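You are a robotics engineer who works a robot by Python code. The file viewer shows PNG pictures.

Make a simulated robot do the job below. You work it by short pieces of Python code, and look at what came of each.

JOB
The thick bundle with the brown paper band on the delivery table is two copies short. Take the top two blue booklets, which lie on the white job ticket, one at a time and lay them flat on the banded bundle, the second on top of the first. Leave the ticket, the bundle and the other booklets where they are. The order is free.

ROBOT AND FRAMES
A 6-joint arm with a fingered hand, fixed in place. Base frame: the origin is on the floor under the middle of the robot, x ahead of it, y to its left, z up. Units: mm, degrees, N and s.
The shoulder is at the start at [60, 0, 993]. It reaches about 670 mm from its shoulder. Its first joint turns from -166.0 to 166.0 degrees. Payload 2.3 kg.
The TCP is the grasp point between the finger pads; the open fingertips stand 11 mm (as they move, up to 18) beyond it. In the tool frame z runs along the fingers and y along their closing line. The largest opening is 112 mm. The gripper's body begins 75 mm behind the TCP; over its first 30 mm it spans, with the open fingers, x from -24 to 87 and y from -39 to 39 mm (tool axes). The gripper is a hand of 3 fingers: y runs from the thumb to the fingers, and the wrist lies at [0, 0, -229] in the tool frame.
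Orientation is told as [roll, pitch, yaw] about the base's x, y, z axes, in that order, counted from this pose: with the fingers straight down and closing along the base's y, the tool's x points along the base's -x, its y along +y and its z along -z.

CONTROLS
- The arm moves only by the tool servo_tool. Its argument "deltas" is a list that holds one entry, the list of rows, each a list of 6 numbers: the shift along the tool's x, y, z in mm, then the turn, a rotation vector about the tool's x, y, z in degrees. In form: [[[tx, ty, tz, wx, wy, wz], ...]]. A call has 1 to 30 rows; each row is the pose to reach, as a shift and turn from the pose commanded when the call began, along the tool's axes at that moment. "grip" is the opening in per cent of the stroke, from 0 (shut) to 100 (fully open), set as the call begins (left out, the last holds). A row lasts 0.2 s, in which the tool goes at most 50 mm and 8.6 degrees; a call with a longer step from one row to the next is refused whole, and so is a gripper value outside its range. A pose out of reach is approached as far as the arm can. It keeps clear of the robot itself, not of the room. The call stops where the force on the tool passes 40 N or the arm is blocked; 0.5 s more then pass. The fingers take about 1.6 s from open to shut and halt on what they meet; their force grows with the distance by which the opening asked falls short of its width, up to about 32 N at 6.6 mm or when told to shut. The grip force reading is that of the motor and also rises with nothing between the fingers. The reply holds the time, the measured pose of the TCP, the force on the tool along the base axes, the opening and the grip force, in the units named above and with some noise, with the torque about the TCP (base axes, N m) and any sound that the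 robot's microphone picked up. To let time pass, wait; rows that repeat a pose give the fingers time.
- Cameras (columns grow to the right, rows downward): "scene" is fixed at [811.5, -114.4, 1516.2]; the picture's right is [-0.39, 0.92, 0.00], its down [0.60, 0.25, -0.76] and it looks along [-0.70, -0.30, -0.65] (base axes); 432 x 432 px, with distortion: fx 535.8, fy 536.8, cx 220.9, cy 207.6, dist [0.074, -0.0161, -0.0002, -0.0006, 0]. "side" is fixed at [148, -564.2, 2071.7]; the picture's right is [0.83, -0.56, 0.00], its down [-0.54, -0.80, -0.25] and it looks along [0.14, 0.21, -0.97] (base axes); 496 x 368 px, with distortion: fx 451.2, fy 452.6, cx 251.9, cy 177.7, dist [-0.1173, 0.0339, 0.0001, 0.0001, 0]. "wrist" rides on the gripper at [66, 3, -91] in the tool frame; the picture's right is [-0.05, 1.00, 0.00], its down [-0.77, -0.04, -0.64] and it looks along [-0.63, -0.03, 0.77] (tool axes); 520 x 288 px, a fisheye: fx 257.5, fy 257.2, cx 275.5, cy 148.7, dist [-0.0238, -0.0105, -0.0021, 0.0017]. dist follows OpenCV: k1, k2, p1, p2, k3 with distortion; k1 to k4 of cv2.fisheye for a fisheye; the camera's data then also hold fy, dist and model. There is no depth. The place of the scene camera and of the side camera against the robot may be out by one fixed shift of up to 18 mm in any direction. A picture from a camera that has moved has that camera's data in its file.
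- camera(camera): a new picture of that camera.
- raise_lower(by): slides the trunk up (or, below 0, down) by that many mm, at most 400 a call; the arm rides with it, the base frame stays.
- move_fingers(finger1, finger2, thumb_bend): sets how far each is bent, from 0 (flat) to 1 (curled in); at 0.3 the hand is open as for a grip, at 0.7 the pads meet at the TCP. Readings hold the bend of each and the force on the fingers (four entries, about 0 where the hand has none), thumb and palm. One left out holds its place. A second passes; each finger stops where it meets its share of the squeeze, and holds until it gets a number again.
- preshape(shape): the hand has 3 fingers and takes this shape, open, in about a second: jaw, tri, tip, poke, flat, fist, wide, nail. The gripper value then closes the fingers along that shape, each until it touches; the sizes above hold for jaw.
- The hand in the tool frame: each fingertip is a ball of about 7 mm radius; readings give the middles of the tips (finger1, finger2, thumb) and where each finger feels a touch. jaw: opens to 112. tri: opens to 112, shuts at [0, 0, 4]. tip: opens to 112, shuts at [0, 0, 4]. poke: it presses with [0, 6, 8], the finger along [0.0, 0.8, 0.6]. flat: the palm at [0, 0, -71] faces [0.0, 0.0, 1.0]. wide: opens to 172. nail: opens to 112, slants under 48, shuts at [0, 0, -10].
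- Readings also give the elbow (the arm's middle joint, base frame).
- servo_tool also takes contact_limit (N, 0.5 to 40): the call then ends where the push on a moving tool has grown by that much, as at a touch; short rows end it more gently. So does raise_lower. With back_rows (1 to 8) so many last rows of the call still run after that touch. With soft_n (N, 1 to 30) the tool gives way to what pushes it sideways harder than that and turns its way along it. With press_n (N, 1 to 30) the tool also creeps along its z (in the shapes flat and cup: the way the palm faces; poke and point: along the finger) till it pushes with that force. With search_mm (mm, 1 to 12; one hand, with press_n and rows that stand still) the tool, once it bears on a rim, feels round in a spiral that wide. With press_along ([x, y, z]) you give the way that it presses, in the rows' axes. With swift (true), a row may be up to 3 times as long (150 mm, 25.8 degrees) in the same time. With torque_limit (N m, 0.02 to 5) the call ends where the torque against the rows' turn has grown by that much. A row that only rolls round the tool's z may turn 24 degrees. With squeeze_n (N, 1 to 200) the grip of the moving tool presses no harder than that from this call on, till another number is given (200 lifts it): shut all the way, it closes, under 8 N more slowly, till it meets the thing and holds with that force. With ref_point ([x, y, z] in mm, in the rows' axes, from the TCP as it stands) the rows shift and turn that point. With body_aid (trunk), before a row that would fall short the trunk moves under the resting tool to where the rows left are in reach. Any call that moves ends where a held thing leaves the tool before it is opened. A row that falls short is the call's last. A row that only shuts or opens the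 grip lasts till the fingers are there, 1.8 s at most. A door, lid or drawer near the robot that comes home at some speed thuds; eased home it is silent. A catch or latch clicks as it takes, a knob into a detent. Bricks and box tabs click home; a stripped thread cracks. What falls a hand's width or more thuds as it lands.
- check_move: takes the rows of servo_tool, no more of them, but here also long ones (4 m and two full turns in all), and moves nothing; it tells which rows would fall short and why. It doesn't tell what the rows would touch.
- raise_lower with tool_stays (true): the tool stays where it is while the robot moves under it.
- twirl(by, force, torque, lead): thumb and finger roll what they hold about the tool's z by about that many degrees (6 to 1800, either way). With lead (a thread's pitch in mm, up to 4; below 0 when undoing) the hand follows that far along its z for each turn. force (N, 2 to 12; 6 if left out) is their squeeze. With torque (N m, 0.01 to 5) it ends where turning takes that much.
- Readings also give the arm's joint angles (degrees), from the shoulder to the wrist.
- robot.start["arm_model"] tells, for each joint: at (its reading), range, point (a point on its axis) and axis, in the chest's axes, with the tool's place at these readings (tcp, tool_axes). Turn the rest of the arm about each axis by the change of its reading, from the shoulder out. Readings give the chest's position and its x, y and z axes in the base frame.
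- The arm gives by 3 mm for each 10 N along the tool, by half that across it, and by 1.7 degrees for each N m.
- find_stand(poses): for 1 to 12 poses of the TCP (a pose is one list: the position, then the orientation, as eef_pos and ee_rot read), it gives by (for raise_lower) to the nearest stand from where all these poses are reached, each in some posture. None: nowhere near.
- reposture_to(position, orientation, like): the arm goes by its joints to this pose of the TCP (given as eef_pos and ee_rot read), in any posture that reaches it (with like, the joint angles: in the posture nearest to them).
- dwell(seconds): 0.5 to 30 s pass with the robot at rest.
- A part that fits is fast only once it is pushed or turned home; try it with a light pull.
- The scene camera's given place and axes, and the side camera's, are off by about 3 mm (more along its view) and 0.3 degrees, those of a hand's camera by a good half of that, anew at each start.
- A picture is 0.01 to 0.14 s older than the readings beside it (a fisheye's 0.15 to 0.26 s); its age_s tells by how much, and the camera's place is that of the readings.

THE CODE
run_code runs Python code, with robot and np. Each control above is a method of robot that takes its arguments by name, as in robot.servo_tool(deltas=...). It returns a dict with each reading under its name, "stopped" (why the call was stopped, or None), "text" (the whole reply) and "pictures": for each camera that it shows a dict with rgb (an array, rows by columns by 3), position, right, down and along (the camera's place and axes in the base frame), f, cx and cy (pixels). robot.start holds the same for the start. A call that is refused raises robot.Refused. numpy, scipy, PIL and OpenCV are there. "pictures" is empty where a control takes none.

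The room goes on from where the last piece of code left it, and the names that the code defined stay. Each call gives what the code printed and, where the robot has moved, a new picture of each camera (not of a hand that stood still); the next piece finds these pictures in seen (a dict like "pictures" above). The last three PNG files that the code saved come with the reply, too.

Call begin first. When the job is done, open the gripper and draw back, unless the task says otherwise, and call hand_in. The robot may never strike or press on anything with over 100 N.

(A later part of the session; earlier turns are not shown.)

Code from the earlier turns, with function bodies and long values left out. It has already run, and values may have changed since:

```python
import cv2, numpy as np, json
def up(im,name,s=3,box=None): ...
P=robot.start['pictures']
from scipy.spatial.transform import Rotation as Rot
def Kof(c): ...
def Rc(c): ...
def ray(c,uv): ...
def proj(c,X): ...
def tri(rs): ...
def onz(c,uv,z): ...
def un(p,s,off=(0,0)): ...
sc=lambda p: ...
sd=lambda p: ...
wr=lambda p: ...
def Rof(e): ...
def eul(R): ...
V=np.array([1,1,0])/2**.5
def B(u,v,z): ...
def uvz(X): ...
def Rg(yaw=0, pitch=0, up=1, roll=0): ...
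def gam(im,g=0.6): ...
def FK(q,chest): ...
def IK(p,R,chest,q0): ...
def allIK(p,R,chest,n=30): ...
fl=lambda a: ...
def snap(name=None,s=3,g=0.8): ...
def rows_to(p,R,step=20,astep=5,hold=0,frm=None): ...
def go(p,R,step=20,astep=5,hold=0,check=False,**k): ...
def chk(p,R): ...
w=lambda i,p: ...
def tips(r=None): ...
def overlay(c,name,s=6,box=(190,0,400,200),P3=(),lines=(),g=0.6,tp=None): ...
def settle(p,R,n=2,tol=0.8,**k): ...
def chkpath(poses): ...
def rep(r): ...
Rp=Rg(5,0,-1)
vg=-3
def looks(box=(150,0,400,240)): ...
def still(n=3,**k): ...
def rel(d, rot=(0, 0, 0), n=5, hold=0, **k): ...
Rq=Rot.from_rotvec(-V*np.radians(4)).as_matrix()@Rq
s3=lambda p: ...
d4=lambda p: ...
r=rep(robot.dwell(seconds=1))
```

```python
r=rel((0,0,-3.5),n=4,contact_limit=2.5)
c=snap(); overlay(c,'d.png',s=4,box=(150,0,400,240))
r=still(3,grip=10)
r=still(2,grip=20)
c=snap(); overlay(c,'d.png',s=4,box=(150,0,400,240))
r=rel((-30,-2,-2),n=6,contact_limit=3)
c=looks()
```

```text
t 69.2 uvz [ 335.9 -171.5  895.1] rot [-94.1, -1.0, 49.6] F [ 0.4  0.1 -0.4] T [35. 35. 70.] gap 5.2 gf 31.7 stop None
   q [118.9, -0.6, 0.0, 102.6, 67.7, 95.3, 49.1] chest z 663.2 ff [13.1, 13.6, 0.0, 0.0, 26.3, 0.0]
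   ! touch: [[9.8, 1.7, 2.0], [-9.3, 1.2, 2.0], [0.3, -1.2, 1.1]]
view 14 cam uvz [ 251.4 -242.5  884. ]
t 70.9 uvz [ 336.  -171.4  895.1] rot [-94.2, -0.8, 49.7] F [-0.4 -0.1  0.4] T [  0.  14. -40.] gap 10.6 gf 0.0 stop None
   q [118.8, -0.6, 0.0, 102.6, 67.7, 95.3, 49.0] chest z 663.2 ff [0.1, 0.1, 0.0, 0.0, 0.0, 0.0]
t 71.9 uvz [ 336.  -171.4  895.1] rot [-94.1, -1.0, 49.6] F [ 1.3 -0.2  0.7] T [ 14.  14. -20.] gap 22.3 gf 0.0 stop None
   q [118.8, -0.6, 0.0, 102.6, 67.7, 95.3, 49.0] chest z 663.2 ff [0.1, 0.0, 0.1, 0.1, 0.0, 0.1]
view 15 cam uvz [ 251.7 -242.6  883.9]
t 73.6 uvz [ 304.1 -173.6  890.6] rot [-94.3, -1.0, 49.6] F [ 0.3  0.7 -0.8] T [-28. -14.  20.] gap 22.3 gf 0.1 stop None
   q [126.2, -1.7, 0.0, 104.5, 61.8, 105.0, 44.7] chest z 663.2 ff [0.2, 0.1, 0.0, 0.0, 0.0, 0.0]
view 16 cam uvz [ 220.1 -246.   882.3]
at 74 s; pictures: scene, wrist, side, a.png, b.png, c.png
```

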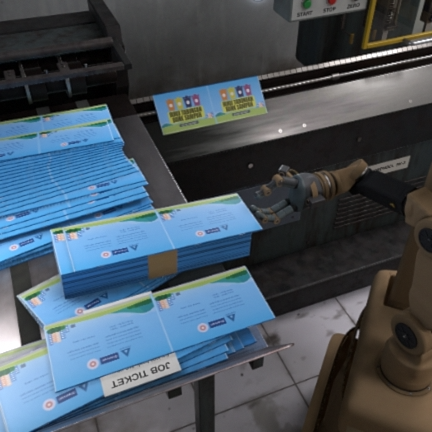

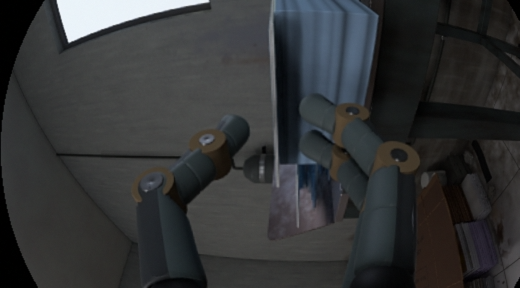

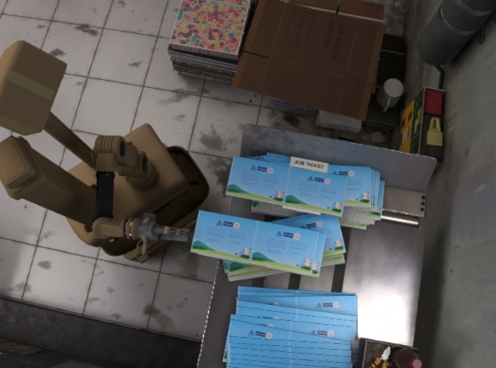

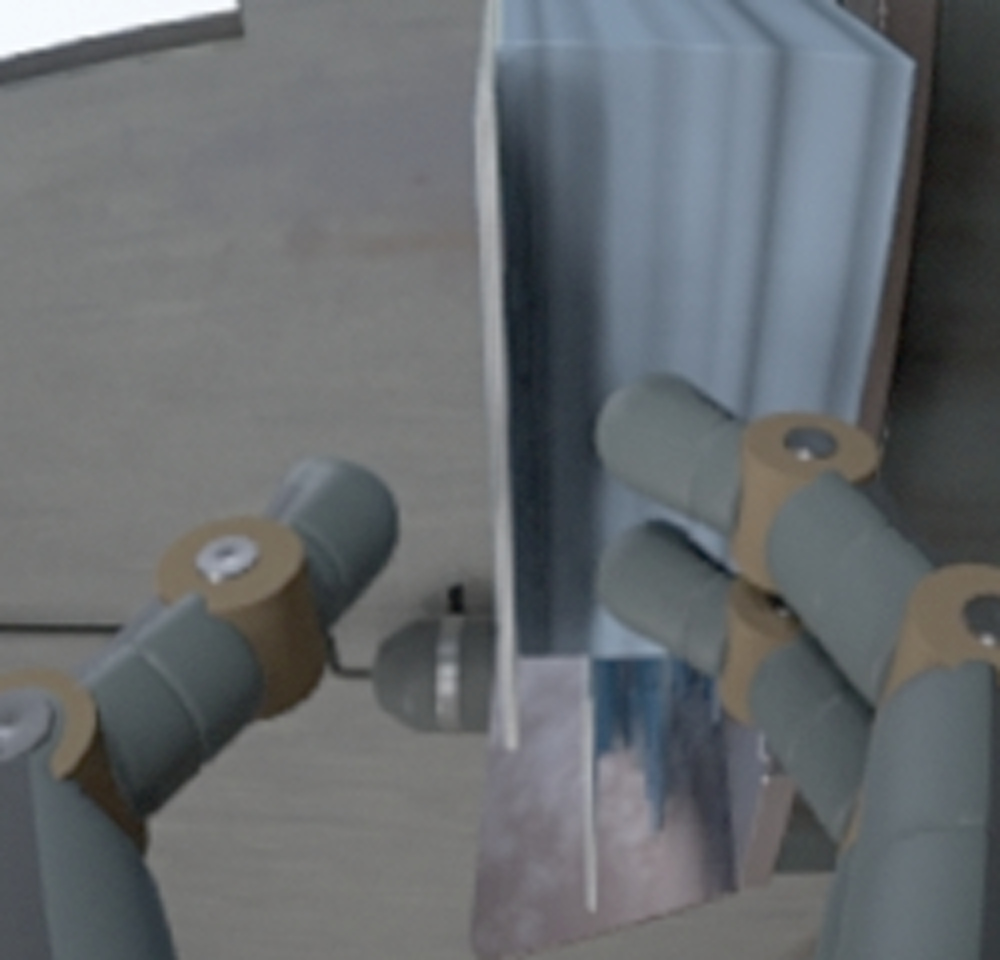

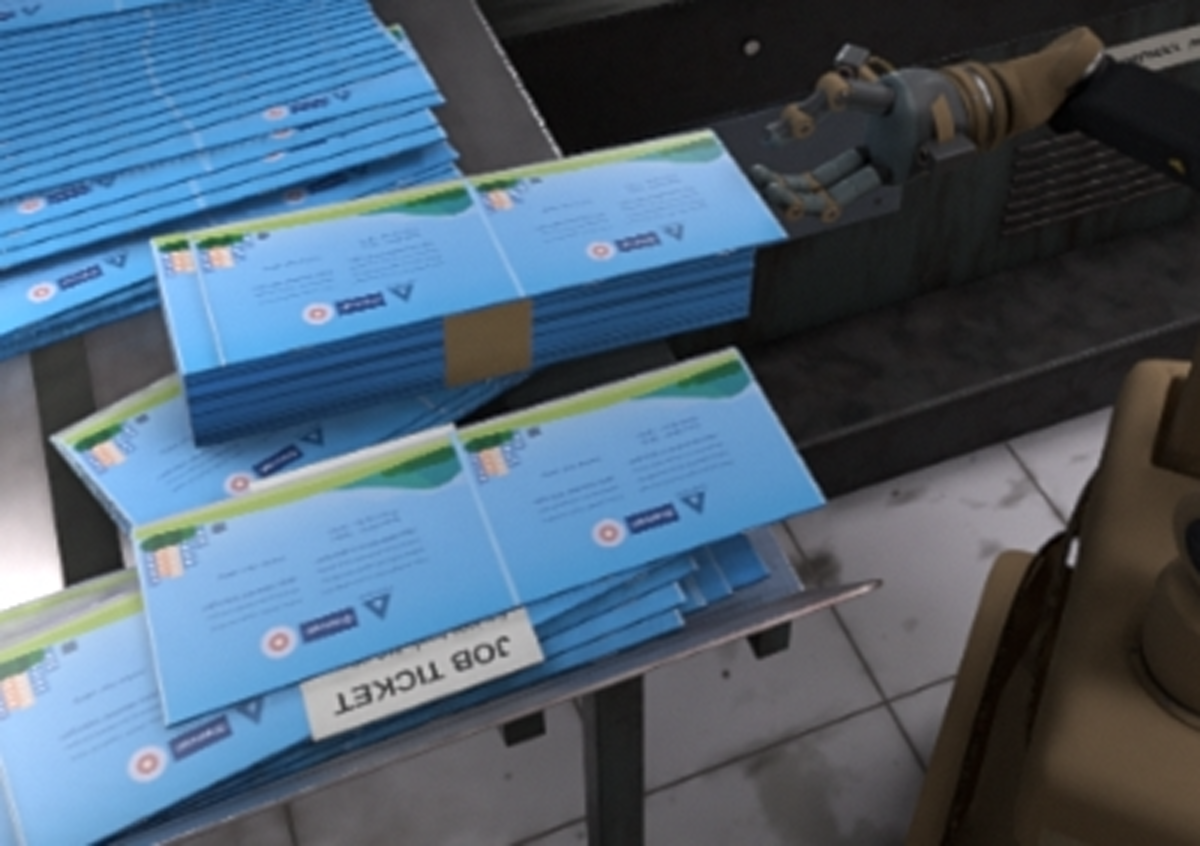

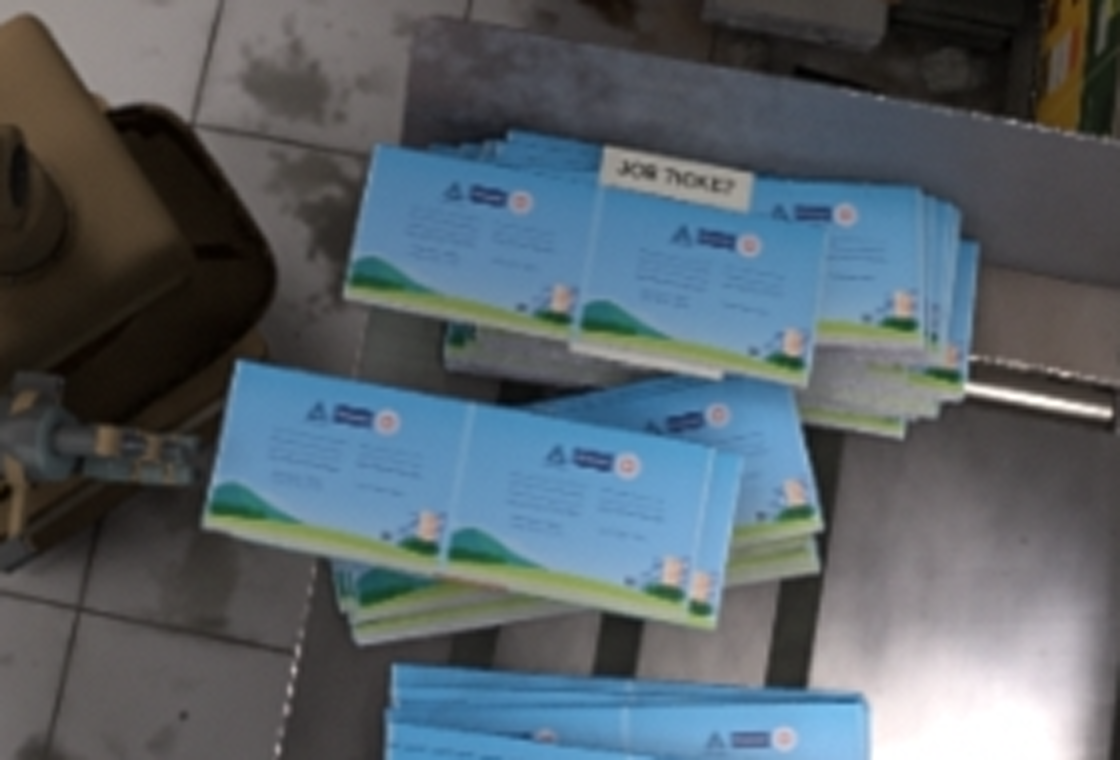

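```python
for k,(a,b) in {'A':((191,233),(689,620)),'B':((710,130),(202,526)),'C':((787,238),(238,361)),'D':((224,366),(714,449)),'bA':((150,239),(715,629)),'bD':((184,376),(743,455))}.items():
    X,e=tri([s3(a),d4(b)]); print(k,uvz(X),e)
Rs=Rot.from_rotvec(-V*np.radians(4)).as_matrix()@Rg(-0.3,0,-1,1.4)
r=go(B(304,-157.5,911),Rs,step=4,astep=1.5)
r=go(B(311,-157.5,911.5),Rs,step=3,contact_limit=3)
print(uvz(tips()))
c=snap(); overlay(c,'a.png',s=5,box=(150,0,400,240))
```

```text
A [ 646.9 -220.9  909.3] [2.4, 2.4]
B [ 329.7 -221.   888.1] [4.9, 4.9]
C [ 329.6 -110.4  891. ] [4.6, 4.6]
D [ 646.7 -110.9  911.7] [3.9, 3.9]
bA [ 666.3 -223.6  909.5] [4.5, 4.5]
bD [ 666.  -111.3  912. ] [4.2, 4.2]
t 75.5 uvz [ 304.3 -157.9  912.3] rot [-94.0, -1.2, 44.7] F [-0.6  0.4  0. ] T [ 21. -21. -30.] gap 22.3 gf 0.0 stop None
   q [124.8, -10.6, 0.0, 107.8, 66.3, 95.8, 54.2] chest z 663.2 ff [0.1, 0.1, 0.0, 0.1, 0.0, 0.0]
t 76.5 uvz [ 311.7 -155.6  911.6] rot [-93.5, -1.4, 44.6] F [0.1 0.1 0.1] T [ 35. -21.  10.] gap 22.3 gf 0.1 stop None
   q [122.7, -10.3, 0.0, 107.3, 67.4, 93.0, 55.6] chest z 663.2 ff [0.0, 0.1, 0.0, 0.0, 0.0, 0.0]
[[ 317.  -165.   893.8]
 [ 317.3 -145.2  893.8]
 [ 313.6 -156.6  930.7]]
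view 17 cam uvz [ 222.3 -221.   903.4]
at 77 s; pictures: scene, wrist, side, a.png
```

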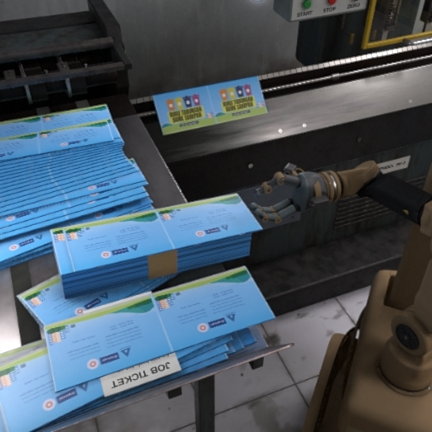

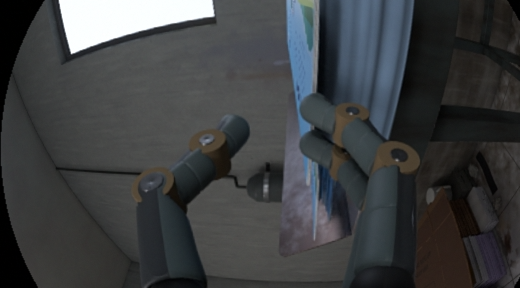

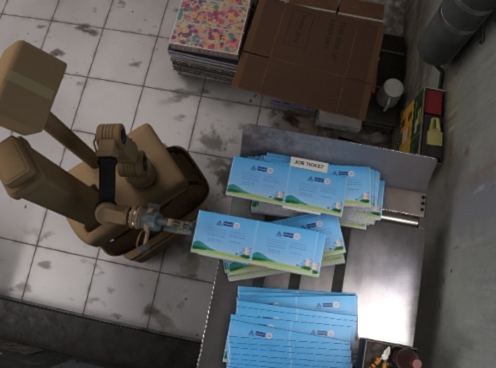

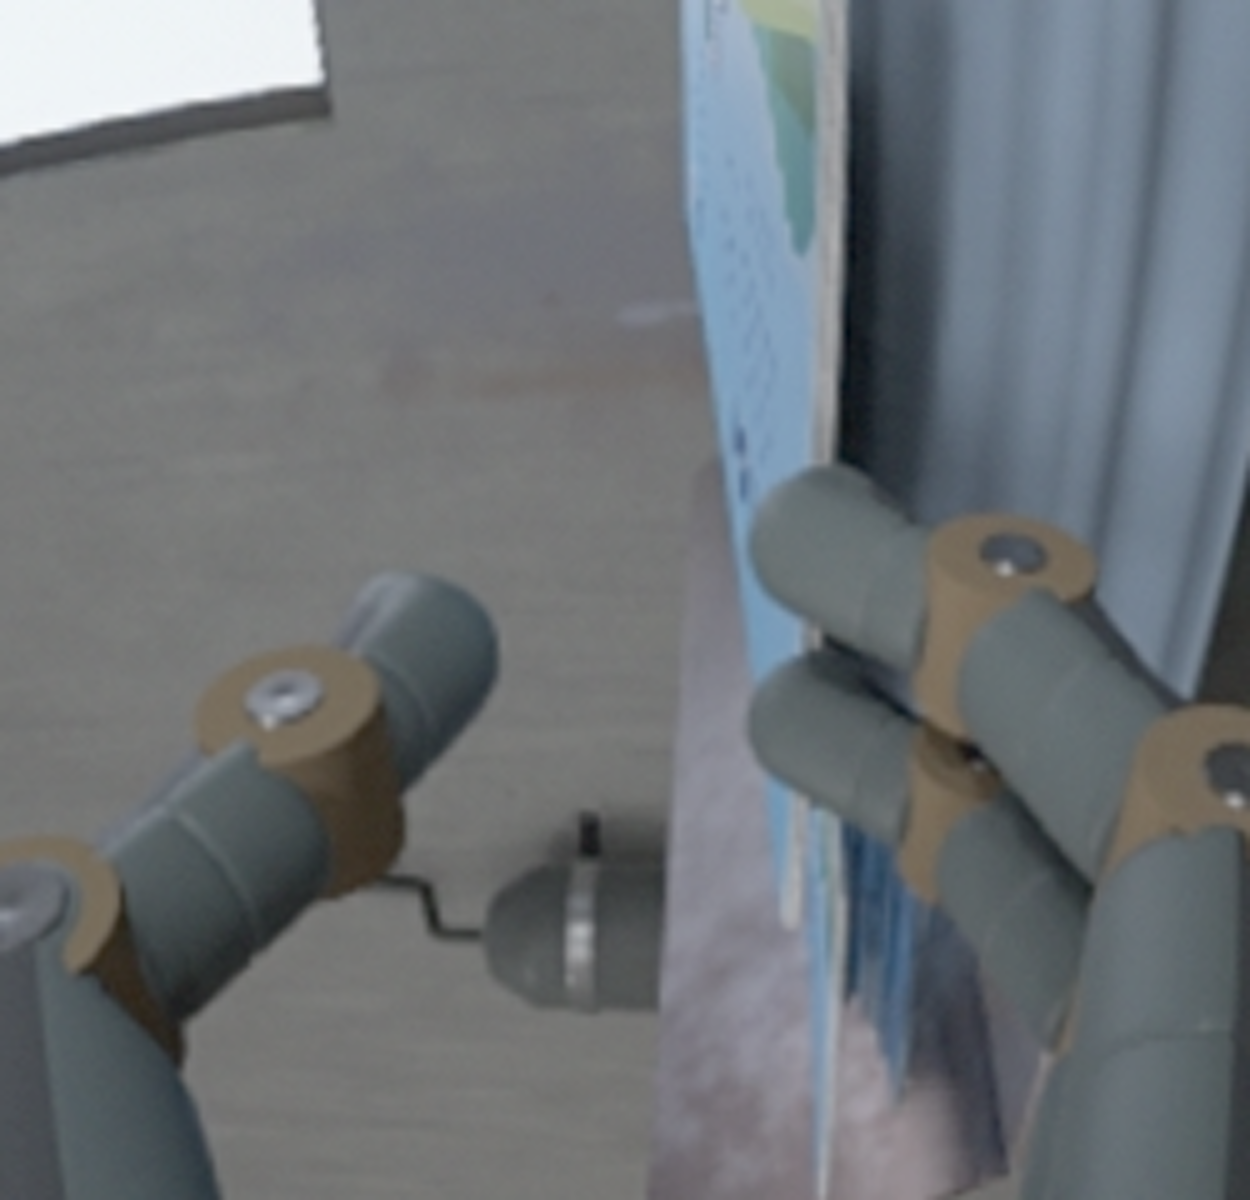

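```python
r=rel((22,-1.5,2.2),n=11,contact_limit=2.5)
print(uvz(tips()))
def big():
    up(robot.camera(camera='scene')['pictures']['scene']['rgb'],'b.png',5,(30,170,290,320))
    up(robot.camera(camera='side')['pictures']['side']['rgb'],'c.png',8,(175,195,345,295))
c=snap(); overlay(c,'a.png',s=5,box=(150,0,400,240)); big()
```

```text
t 79.2 uvz [ 333.3 -158.   914.4] rot [-93.5, -1.4, 44.6] F [-0.5  0.2  0. ] T [  7.  35. -10.] gap 22.3 gf 0.0 stop None
   q [117.1, -8.7, 0.0, 105.3, 70.9, 85.8, 58.3] chest z 663.2 ff [0.0, 0.1, 0.1, 0.0, 0.0, 0.1]
[[ 338.6 -167.4  896.6]
 [ 338.8 -147.6  896.6]
 [ 335.2 -159.1  933.5]]
view 18 cam uvz [ 243.5 -222.1  903.8]
at 79 s; pictures: scene, wrist, side, a.png, b.png, c.png
```

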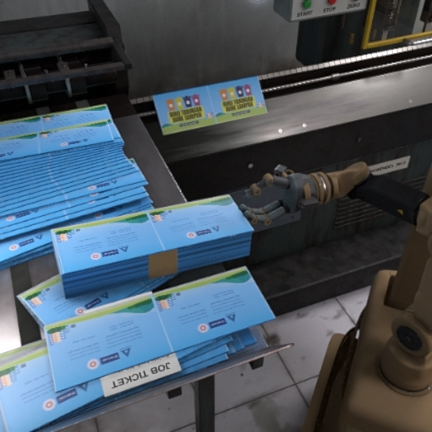

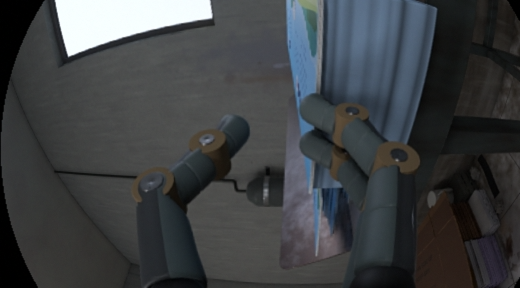

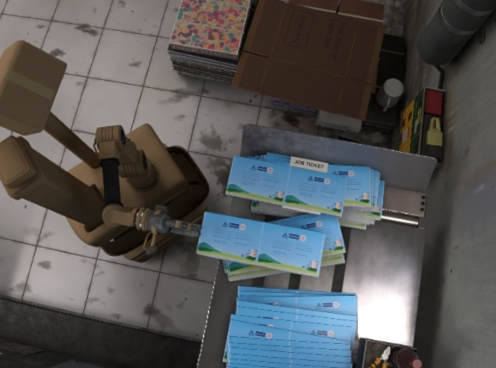

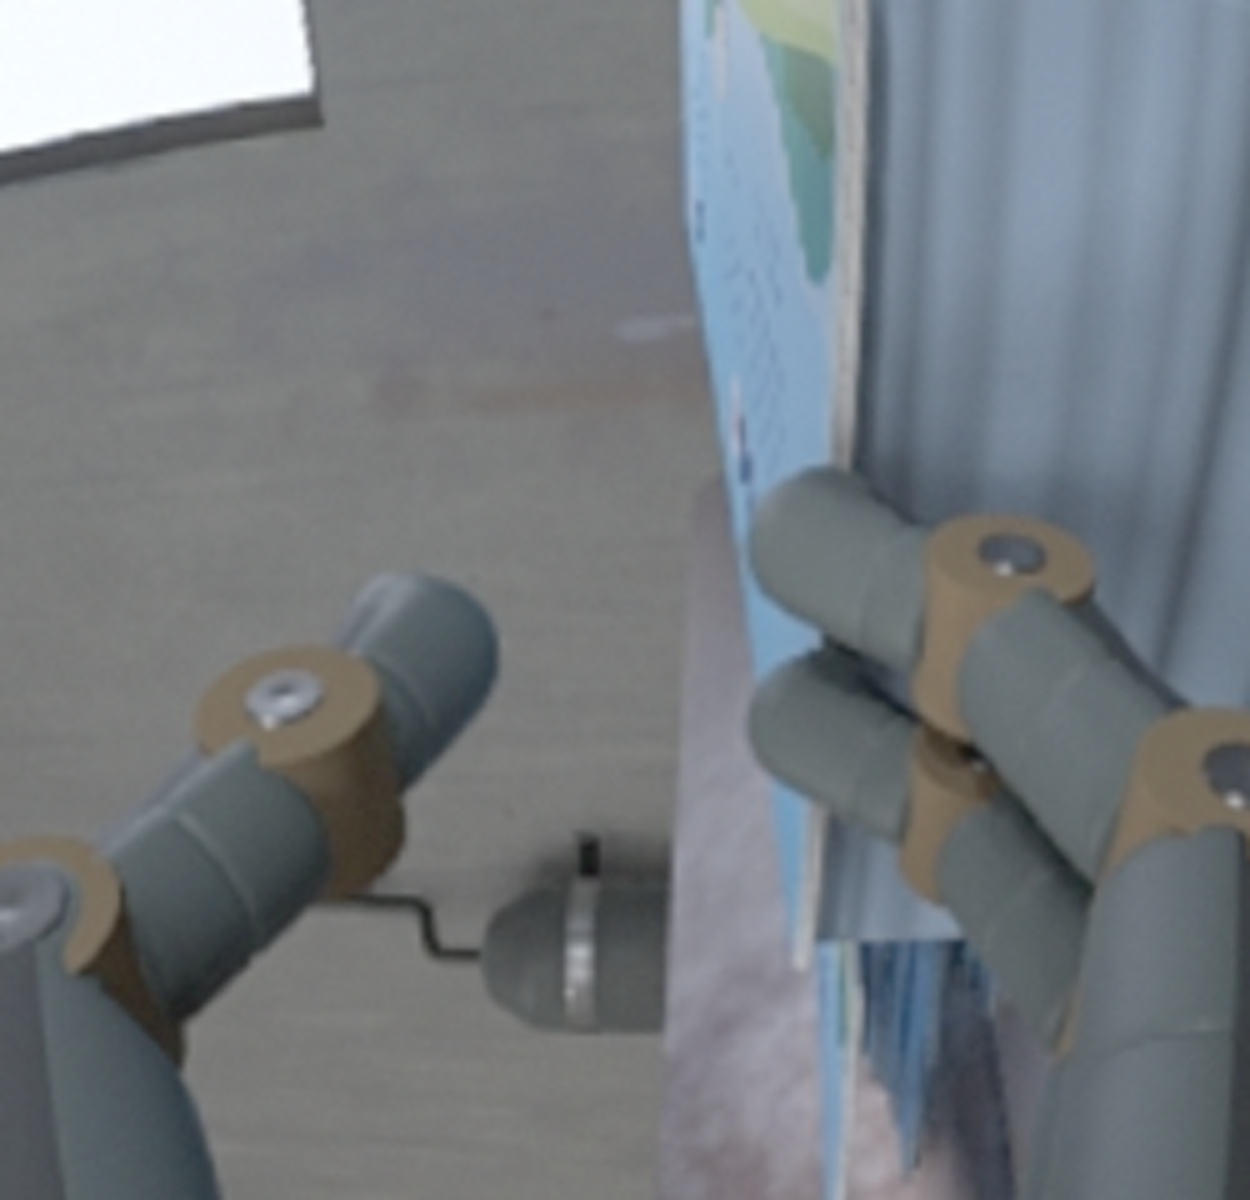

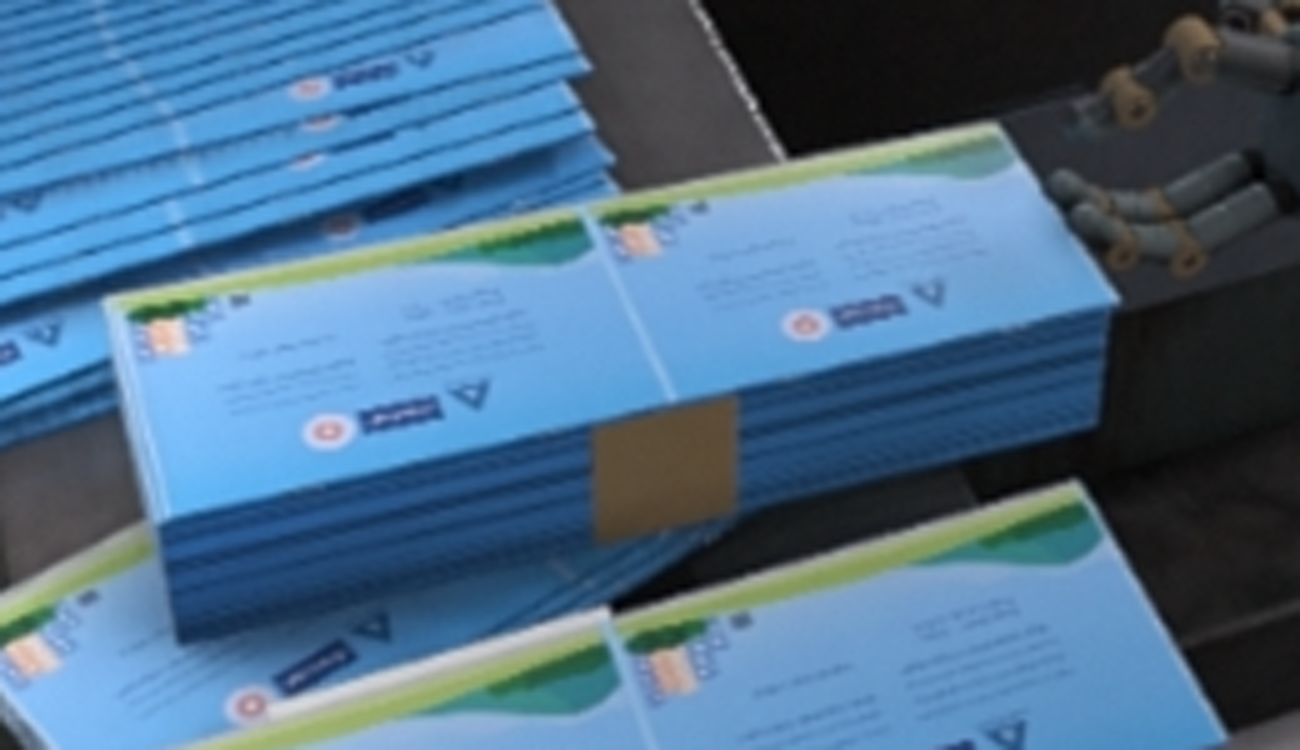

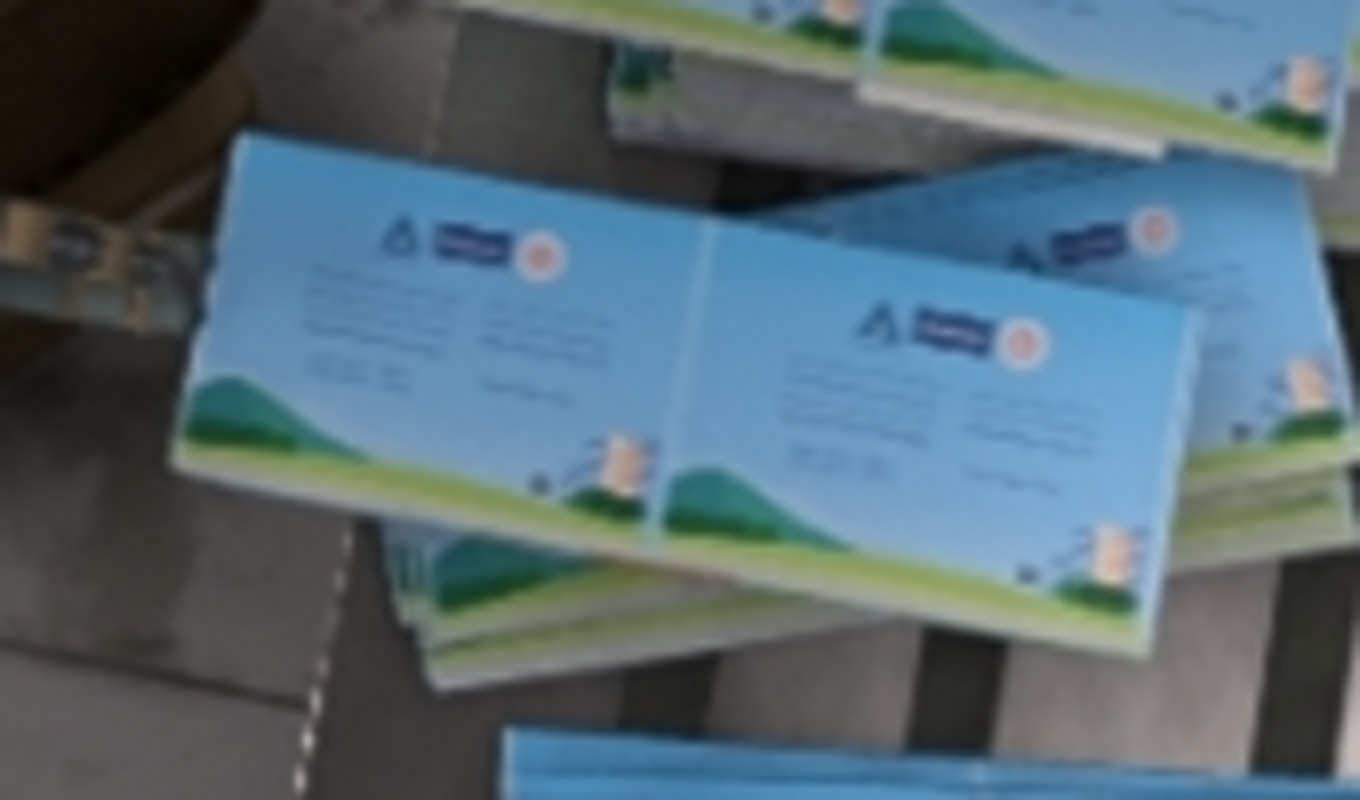

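```python
r=rel((3,0,-0.5),n=3,contact_limit=2)
r=rel((-20,0,0),n=3)
c=snap(); overlay(c,'d.png',s=4,box=(150,0,400,240))
r=go(B(318,-80,900),Rp,step=15,astep=2,check=True)
r=go(B(335,vg+1,883),Rp,step=15,check=True)
r=go(B(362,vg+1,882),Rp,step=5,contact_limit=4)
c=looks()
```

```text
t 80.1 uvz [ 336.7 -157.7  913. ] rot [-93.5, -1.4, 44.6] F [0.1 0.1 0.2] T [-21.   7.  30.] gap 22.3 gf 0.2 stop None
   q [116.3, -8.4, 0.0, 105.0, 71.4, 84.9, 58.5] chest z 663.2 ff [0.4, 0.0, 0.0, 0.1, 0.1, 0.0]
   ! touch: [[5.9, 19.0, 10.9], -, -]
t 81.1 uvz [ 315.9 -158.1  914.1] rot [-93.5, -1.4, 44.6] F [-0.6 -0.1  0.6] T [-14.  -0.   0.] gap 22.4 gf 0.2 stop None
   q [121.8, -9.8, 0.0, 106.4, 67.9, 91.8, 56.4] chest z 663.2 ff [0.1, 0.0, 0.0, 0.0, 0.1, 0.1]
view 19 cam uvz [ 225.2 -221.4  904.2]
every row is in reach
fingertips at the last pose, as now bent (base frame): [[166.0, -293.0, 881.0], [178.0, -277.0, 881.0], [171.0, -284.0, 918.0]]
t 82.8 uvz [318.6 -79.7 900.2] rot [-90.4, -0.4, 49.8] F [ 0.2 -0.1  0.7] T [-35. -21.   0.] gap 22.4 gf 0.0 stop None
   q [116.1, -23.4, 0.0, 118.3, 64.8, 90.6, 58.3] chest z 663.2 ff [0.0, 0.1, 0.1, 0.0, 0.0, 0.1]
every row is in reach
fingertips at the last pose, as now bent (base frame): [[232.0, -250.0, 864.0], [244.0, -234.0, 864.0], [237.0, -241.0, 901.0]]
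t 84.9 uvz [335.3  -1.7 881.8] rot [-90.3, 0.3, 50.4] F [ 0.8 -0.8 -0.1] T [  7.  35. -10.] gap 22.4 gf 0.1 stop None
   q [90.0, -38.7, 0.0, 131.6, 76.9, 58.8, 70.1] chest z 663.2 ff [0.1, 0.0, 0.0, 0.0, 0.1, 0.1]
t 86.6 uvz [361.6  -2.8 880.5] rot [-89.9, 0.0, 49.8] F [-0.1  0.4 -0.1] T [ 28.  14. -40.] gap 22.4 gf 0.1 stop None
   q [79.9, -33.1, 0.0, 128.6, 84.3, 46.5, 69.5] chest z 663.2 ff [0.0, 0.0, 0.0, 0.0, 0.1, 0.0]
view 20 cam uvz [278.6 -76.1 879. ]
at 87 s; pictures: scene, wrist, side, a.png, b.png, c.png
```

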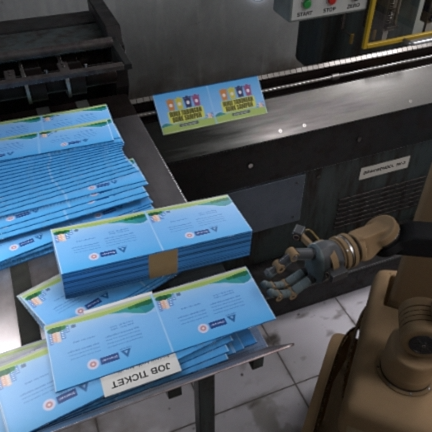

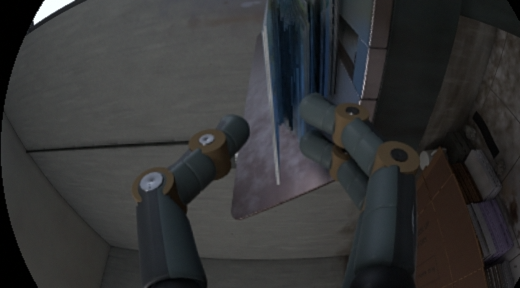

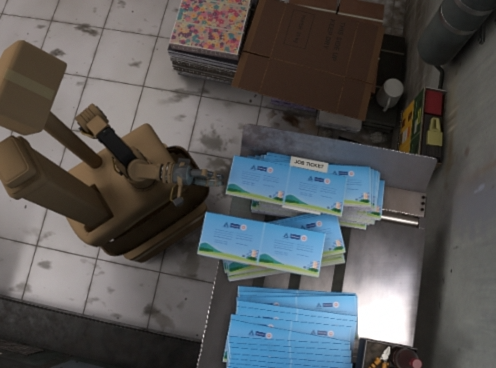

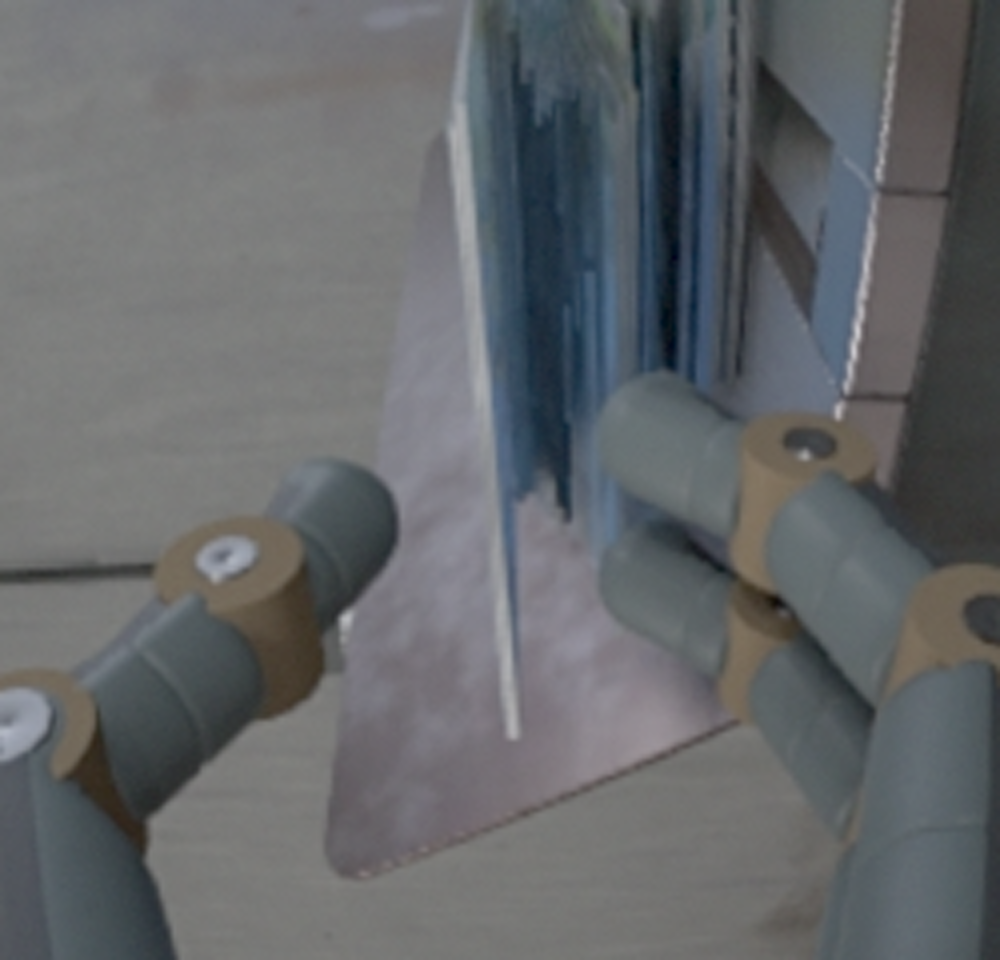

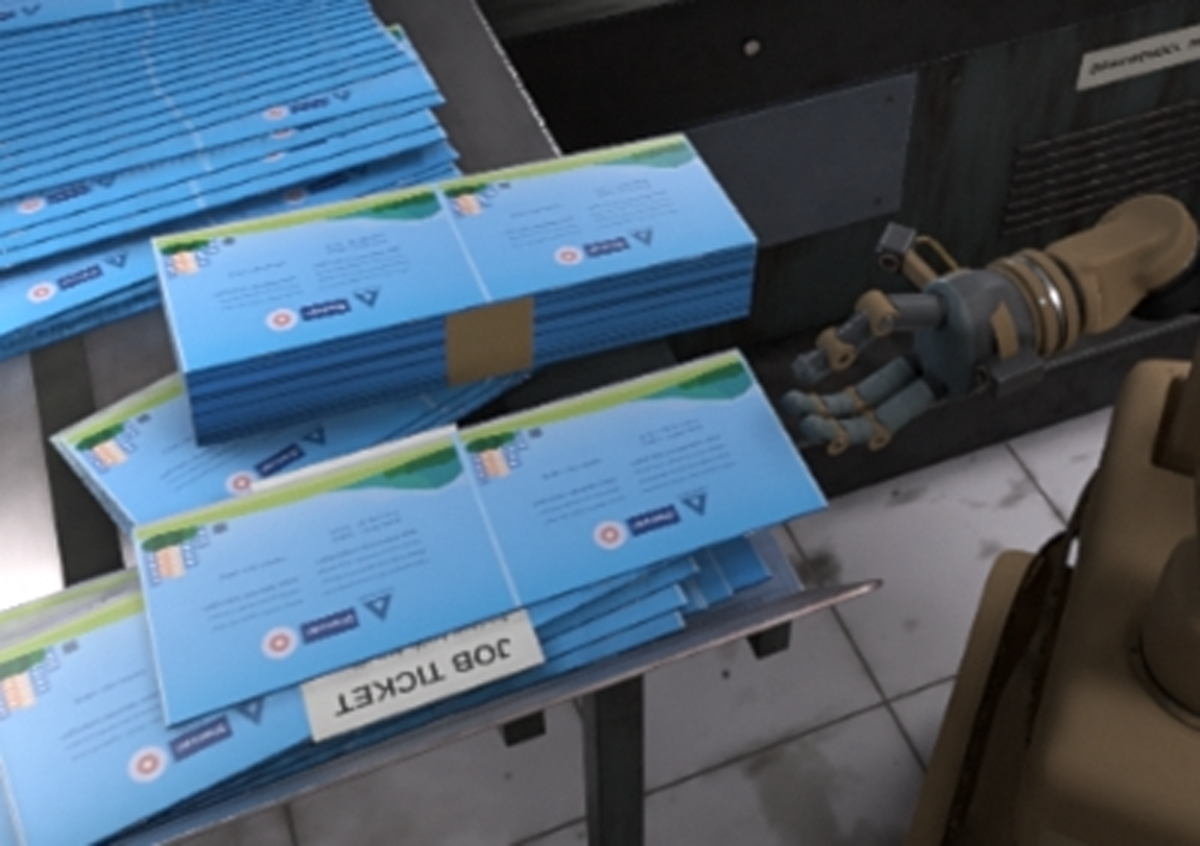

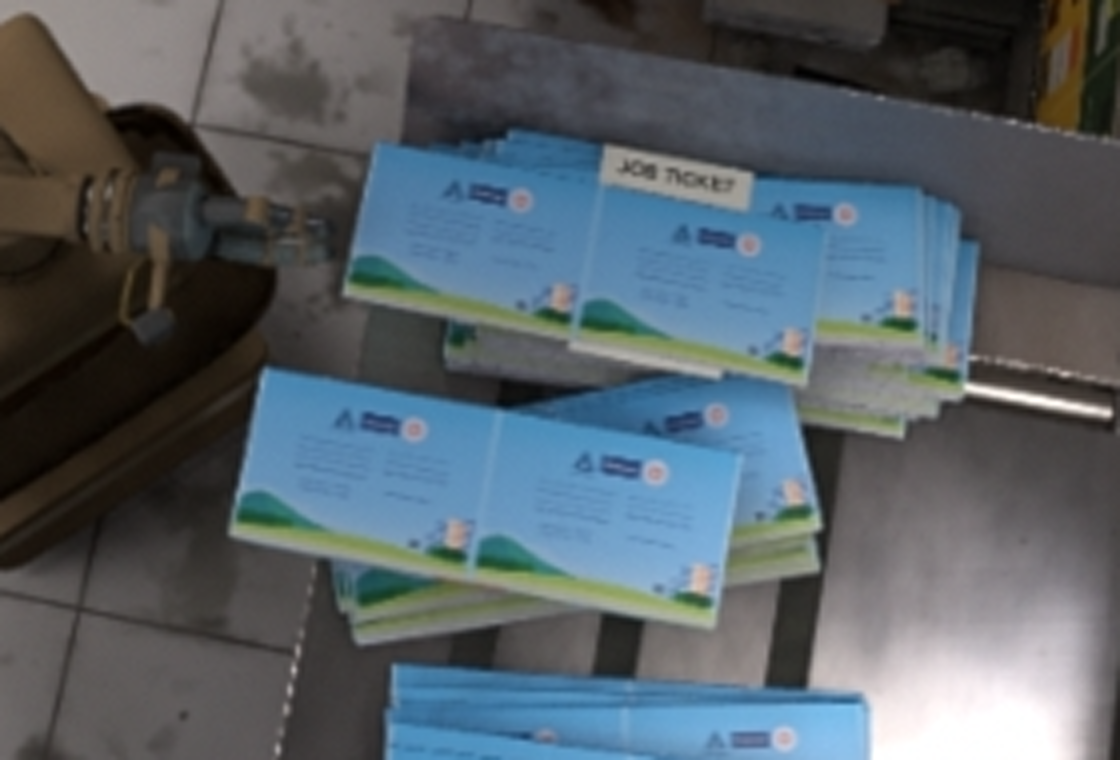

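```python
for k,(a,b) in {'2A':((132,527),(807,385)),'2B':((738,349),(344,294)),'2C':((829,505),(377,142)),'2D':((167,726),(828,228))}.items():
    X,e=tri([s3(a),d4(b)]); print(k,uvz(X),e)
r=go(B(378,0,882),Rp,step=4,contact_limit=3)
r=go(B(396,0,882),Rp,step=3,contact_limit=3)
c=looks()
```

```text
2A [705.3 -52.1 882.1] [4.1, 4.1]
2B [387.9 -50.1 880.8] [3.7, 3.7]
2C [388.   60.  877.8] [3.5, 3.5]
2D [705.3  58.7 879.6] [4.6, 4.6]
t 87.9 uvz [378.9  -0.4 883.3] rot [-89.9, -0.1, 49.8] F [-0.1 -0.3  0.2] T [-14.  -0. -50.] gap 22.4 gf 0.0 stop None
   q [74.6, -29.7, 0.0, 126.2, 88.8, 40.6, 68.3] chest z 663.2 ff [0.1, 0.1, 0.0, 0.0, 0.0, 0.1]
t 89.6 uvz [396.6   1.1 880.5] rot [-89.9, 0.0, 50.4] F [ 0.2 -0.2 -0.2] T [ 49. -35.   0.] gap 22.4 gf 0.0 stop None
   q [71.6, -25.5, 0.0, 124.1, 93.5, 38.2, 64.3] chest z 663.2 ff [0.1, 0.0, 0.0, 0.0, 0.0, 0.0]
view 21 cam uvz [312.9 -73.  879.4]
at 90 s; pictures: scene, wrist, side, a.png, b.png, c.png
```

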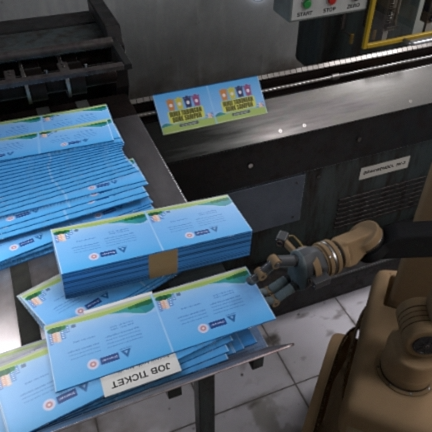

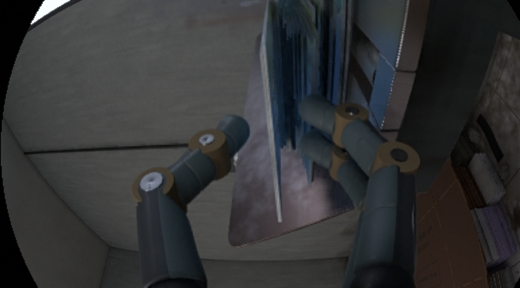

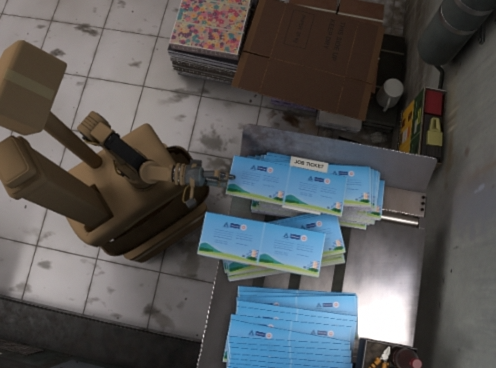

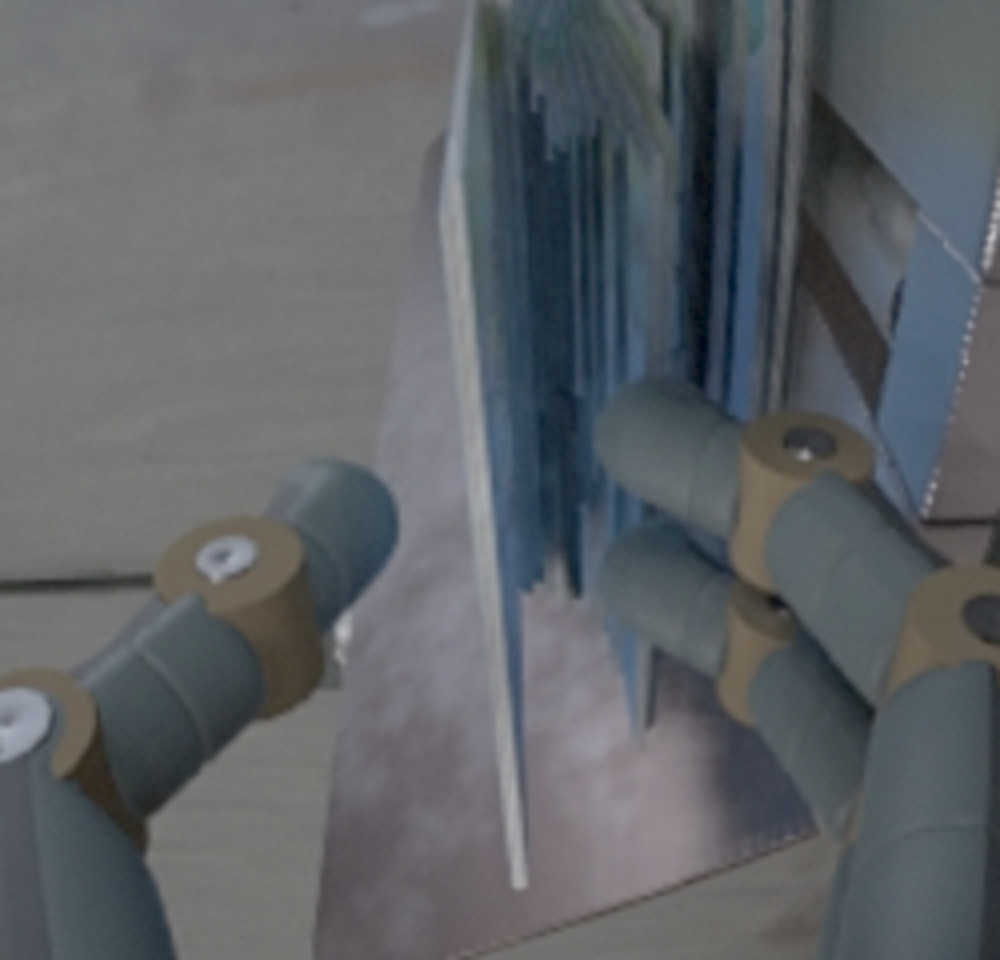

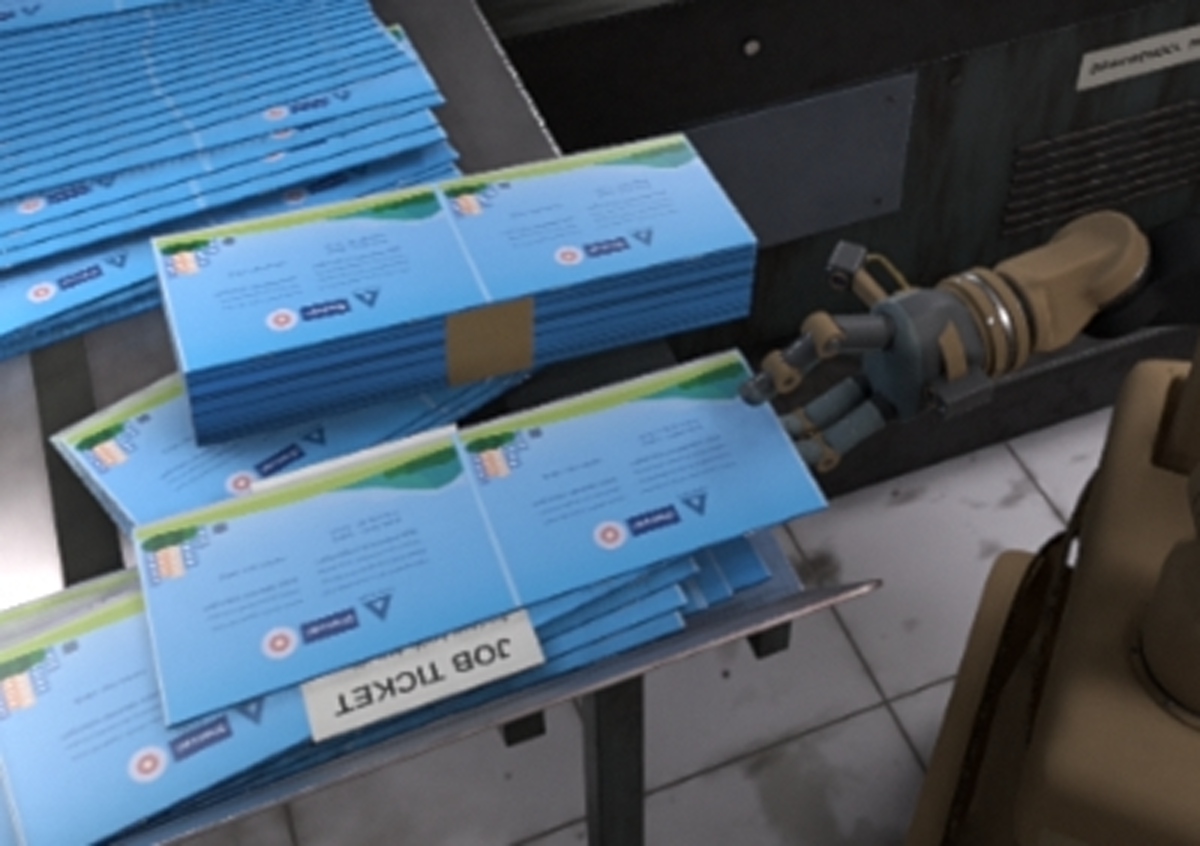

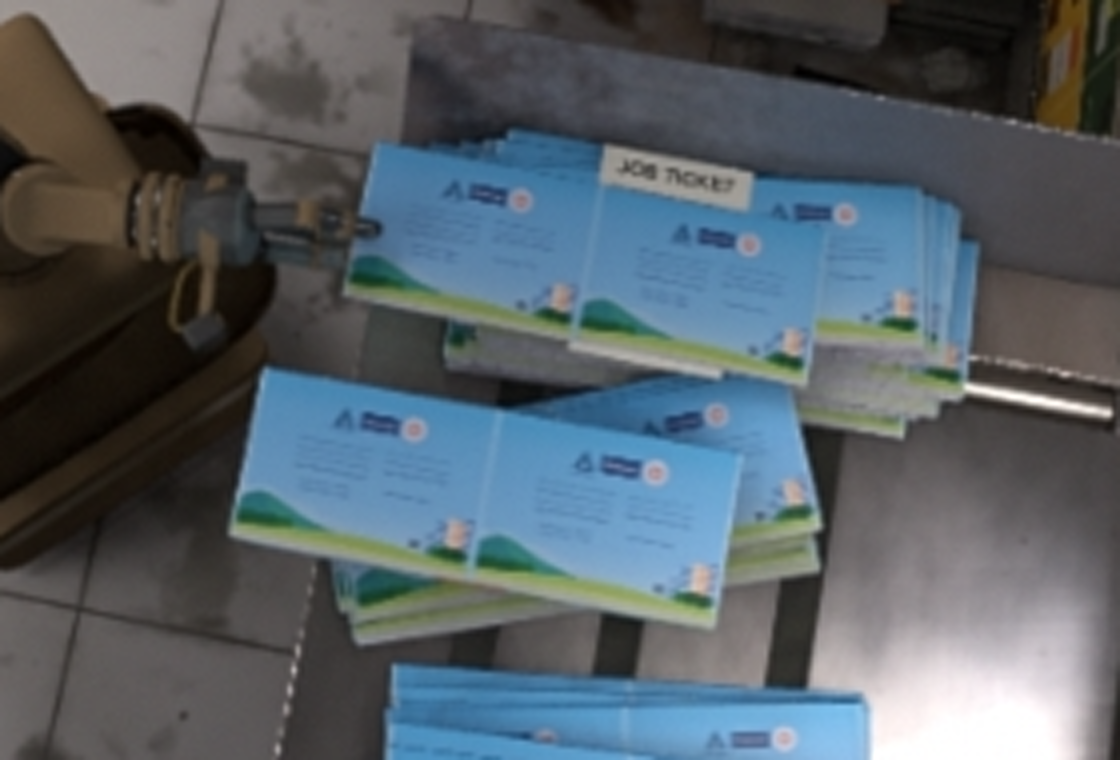

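```python
r=rel((0,0,2),n=2)
r=still(3,grip=8)
r=still(6,grip=0)
if min(r['finger forces'][0],r['finger forces'][1])>5:
    r=rel((0,0,14),n=7)
c=looks()
```

```text
t 90.3 uvz [396.1   1.2 882.4] rot [-90.0, -0.2, 50.3] F [ 0.8 -0.5 -0.1] T [ 14. -28. -10.] gap 22.4 gf 0.1 stop None
   q [71.6, -25.6, 0.0, 123.7, 92.8, 38.1, 65.3] chest z 663.2 ff [0.0, 0.0, 0.1, 0.1, 0.1, 0.0]
t 91.8 uvz [396.1   1.2 882.4] rot [-90.0, -0.1, 50.3] F [ 0.1 -0.  -0.4] T [ -0. -28. -20.] gap 9.3 gf 0.1 stop None
   q [71.6, -25.6, 0.0, 123.7, 92.8, 38.1, 65.3] chest z 663.2 ff [0.0, 0.0, 0.0, 0.1, 0.0, 0.0]
t 93.3 uvz [396.1   1.2 882.3] rot [-90.0, -0.1, 50.3] F [-0.4  0.7  0. ] T [ 0. 57. 10.] gap 0.1 gf 32.2 stop None
   q [71.6, -25.6, 0.0, 123.7, 92.7, 38.1, 65.4] chest z 663.2 ff [15.6, 15.1, 0.1, 0.1, 30.5, 0.0]
   ! touch: [[10.1, 2.1, 4.1], [-10.8, 2.5, 3.8], [0.7, -0.1, 3.2]]
t 95.0 uvz [395.3  -0.8 898.5] rot [-89.9, -0.2, 50.3] F [-0.1 -0.4 -0.2] T [-14.  71. -10.] gap 0.1 gf 32.0 stop None
   q [71.8, -25.2, 0.0, 119.6, 87.0, 37.5, 72.5] chest z 663.2 ff [15.7, 15.1, 0.0, 0.1, 30.7, 0.0]
   ! touch: [[9.6, 2.0, 4.8], [-10.7, 1.7, 4.2], [0.3, -0.3, 3.2]]
view 22 cam uvz [313.1 -74.2 895.1]
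at 95 s; pictures: scene, wrist, side, a.png, b.png, c.png
```

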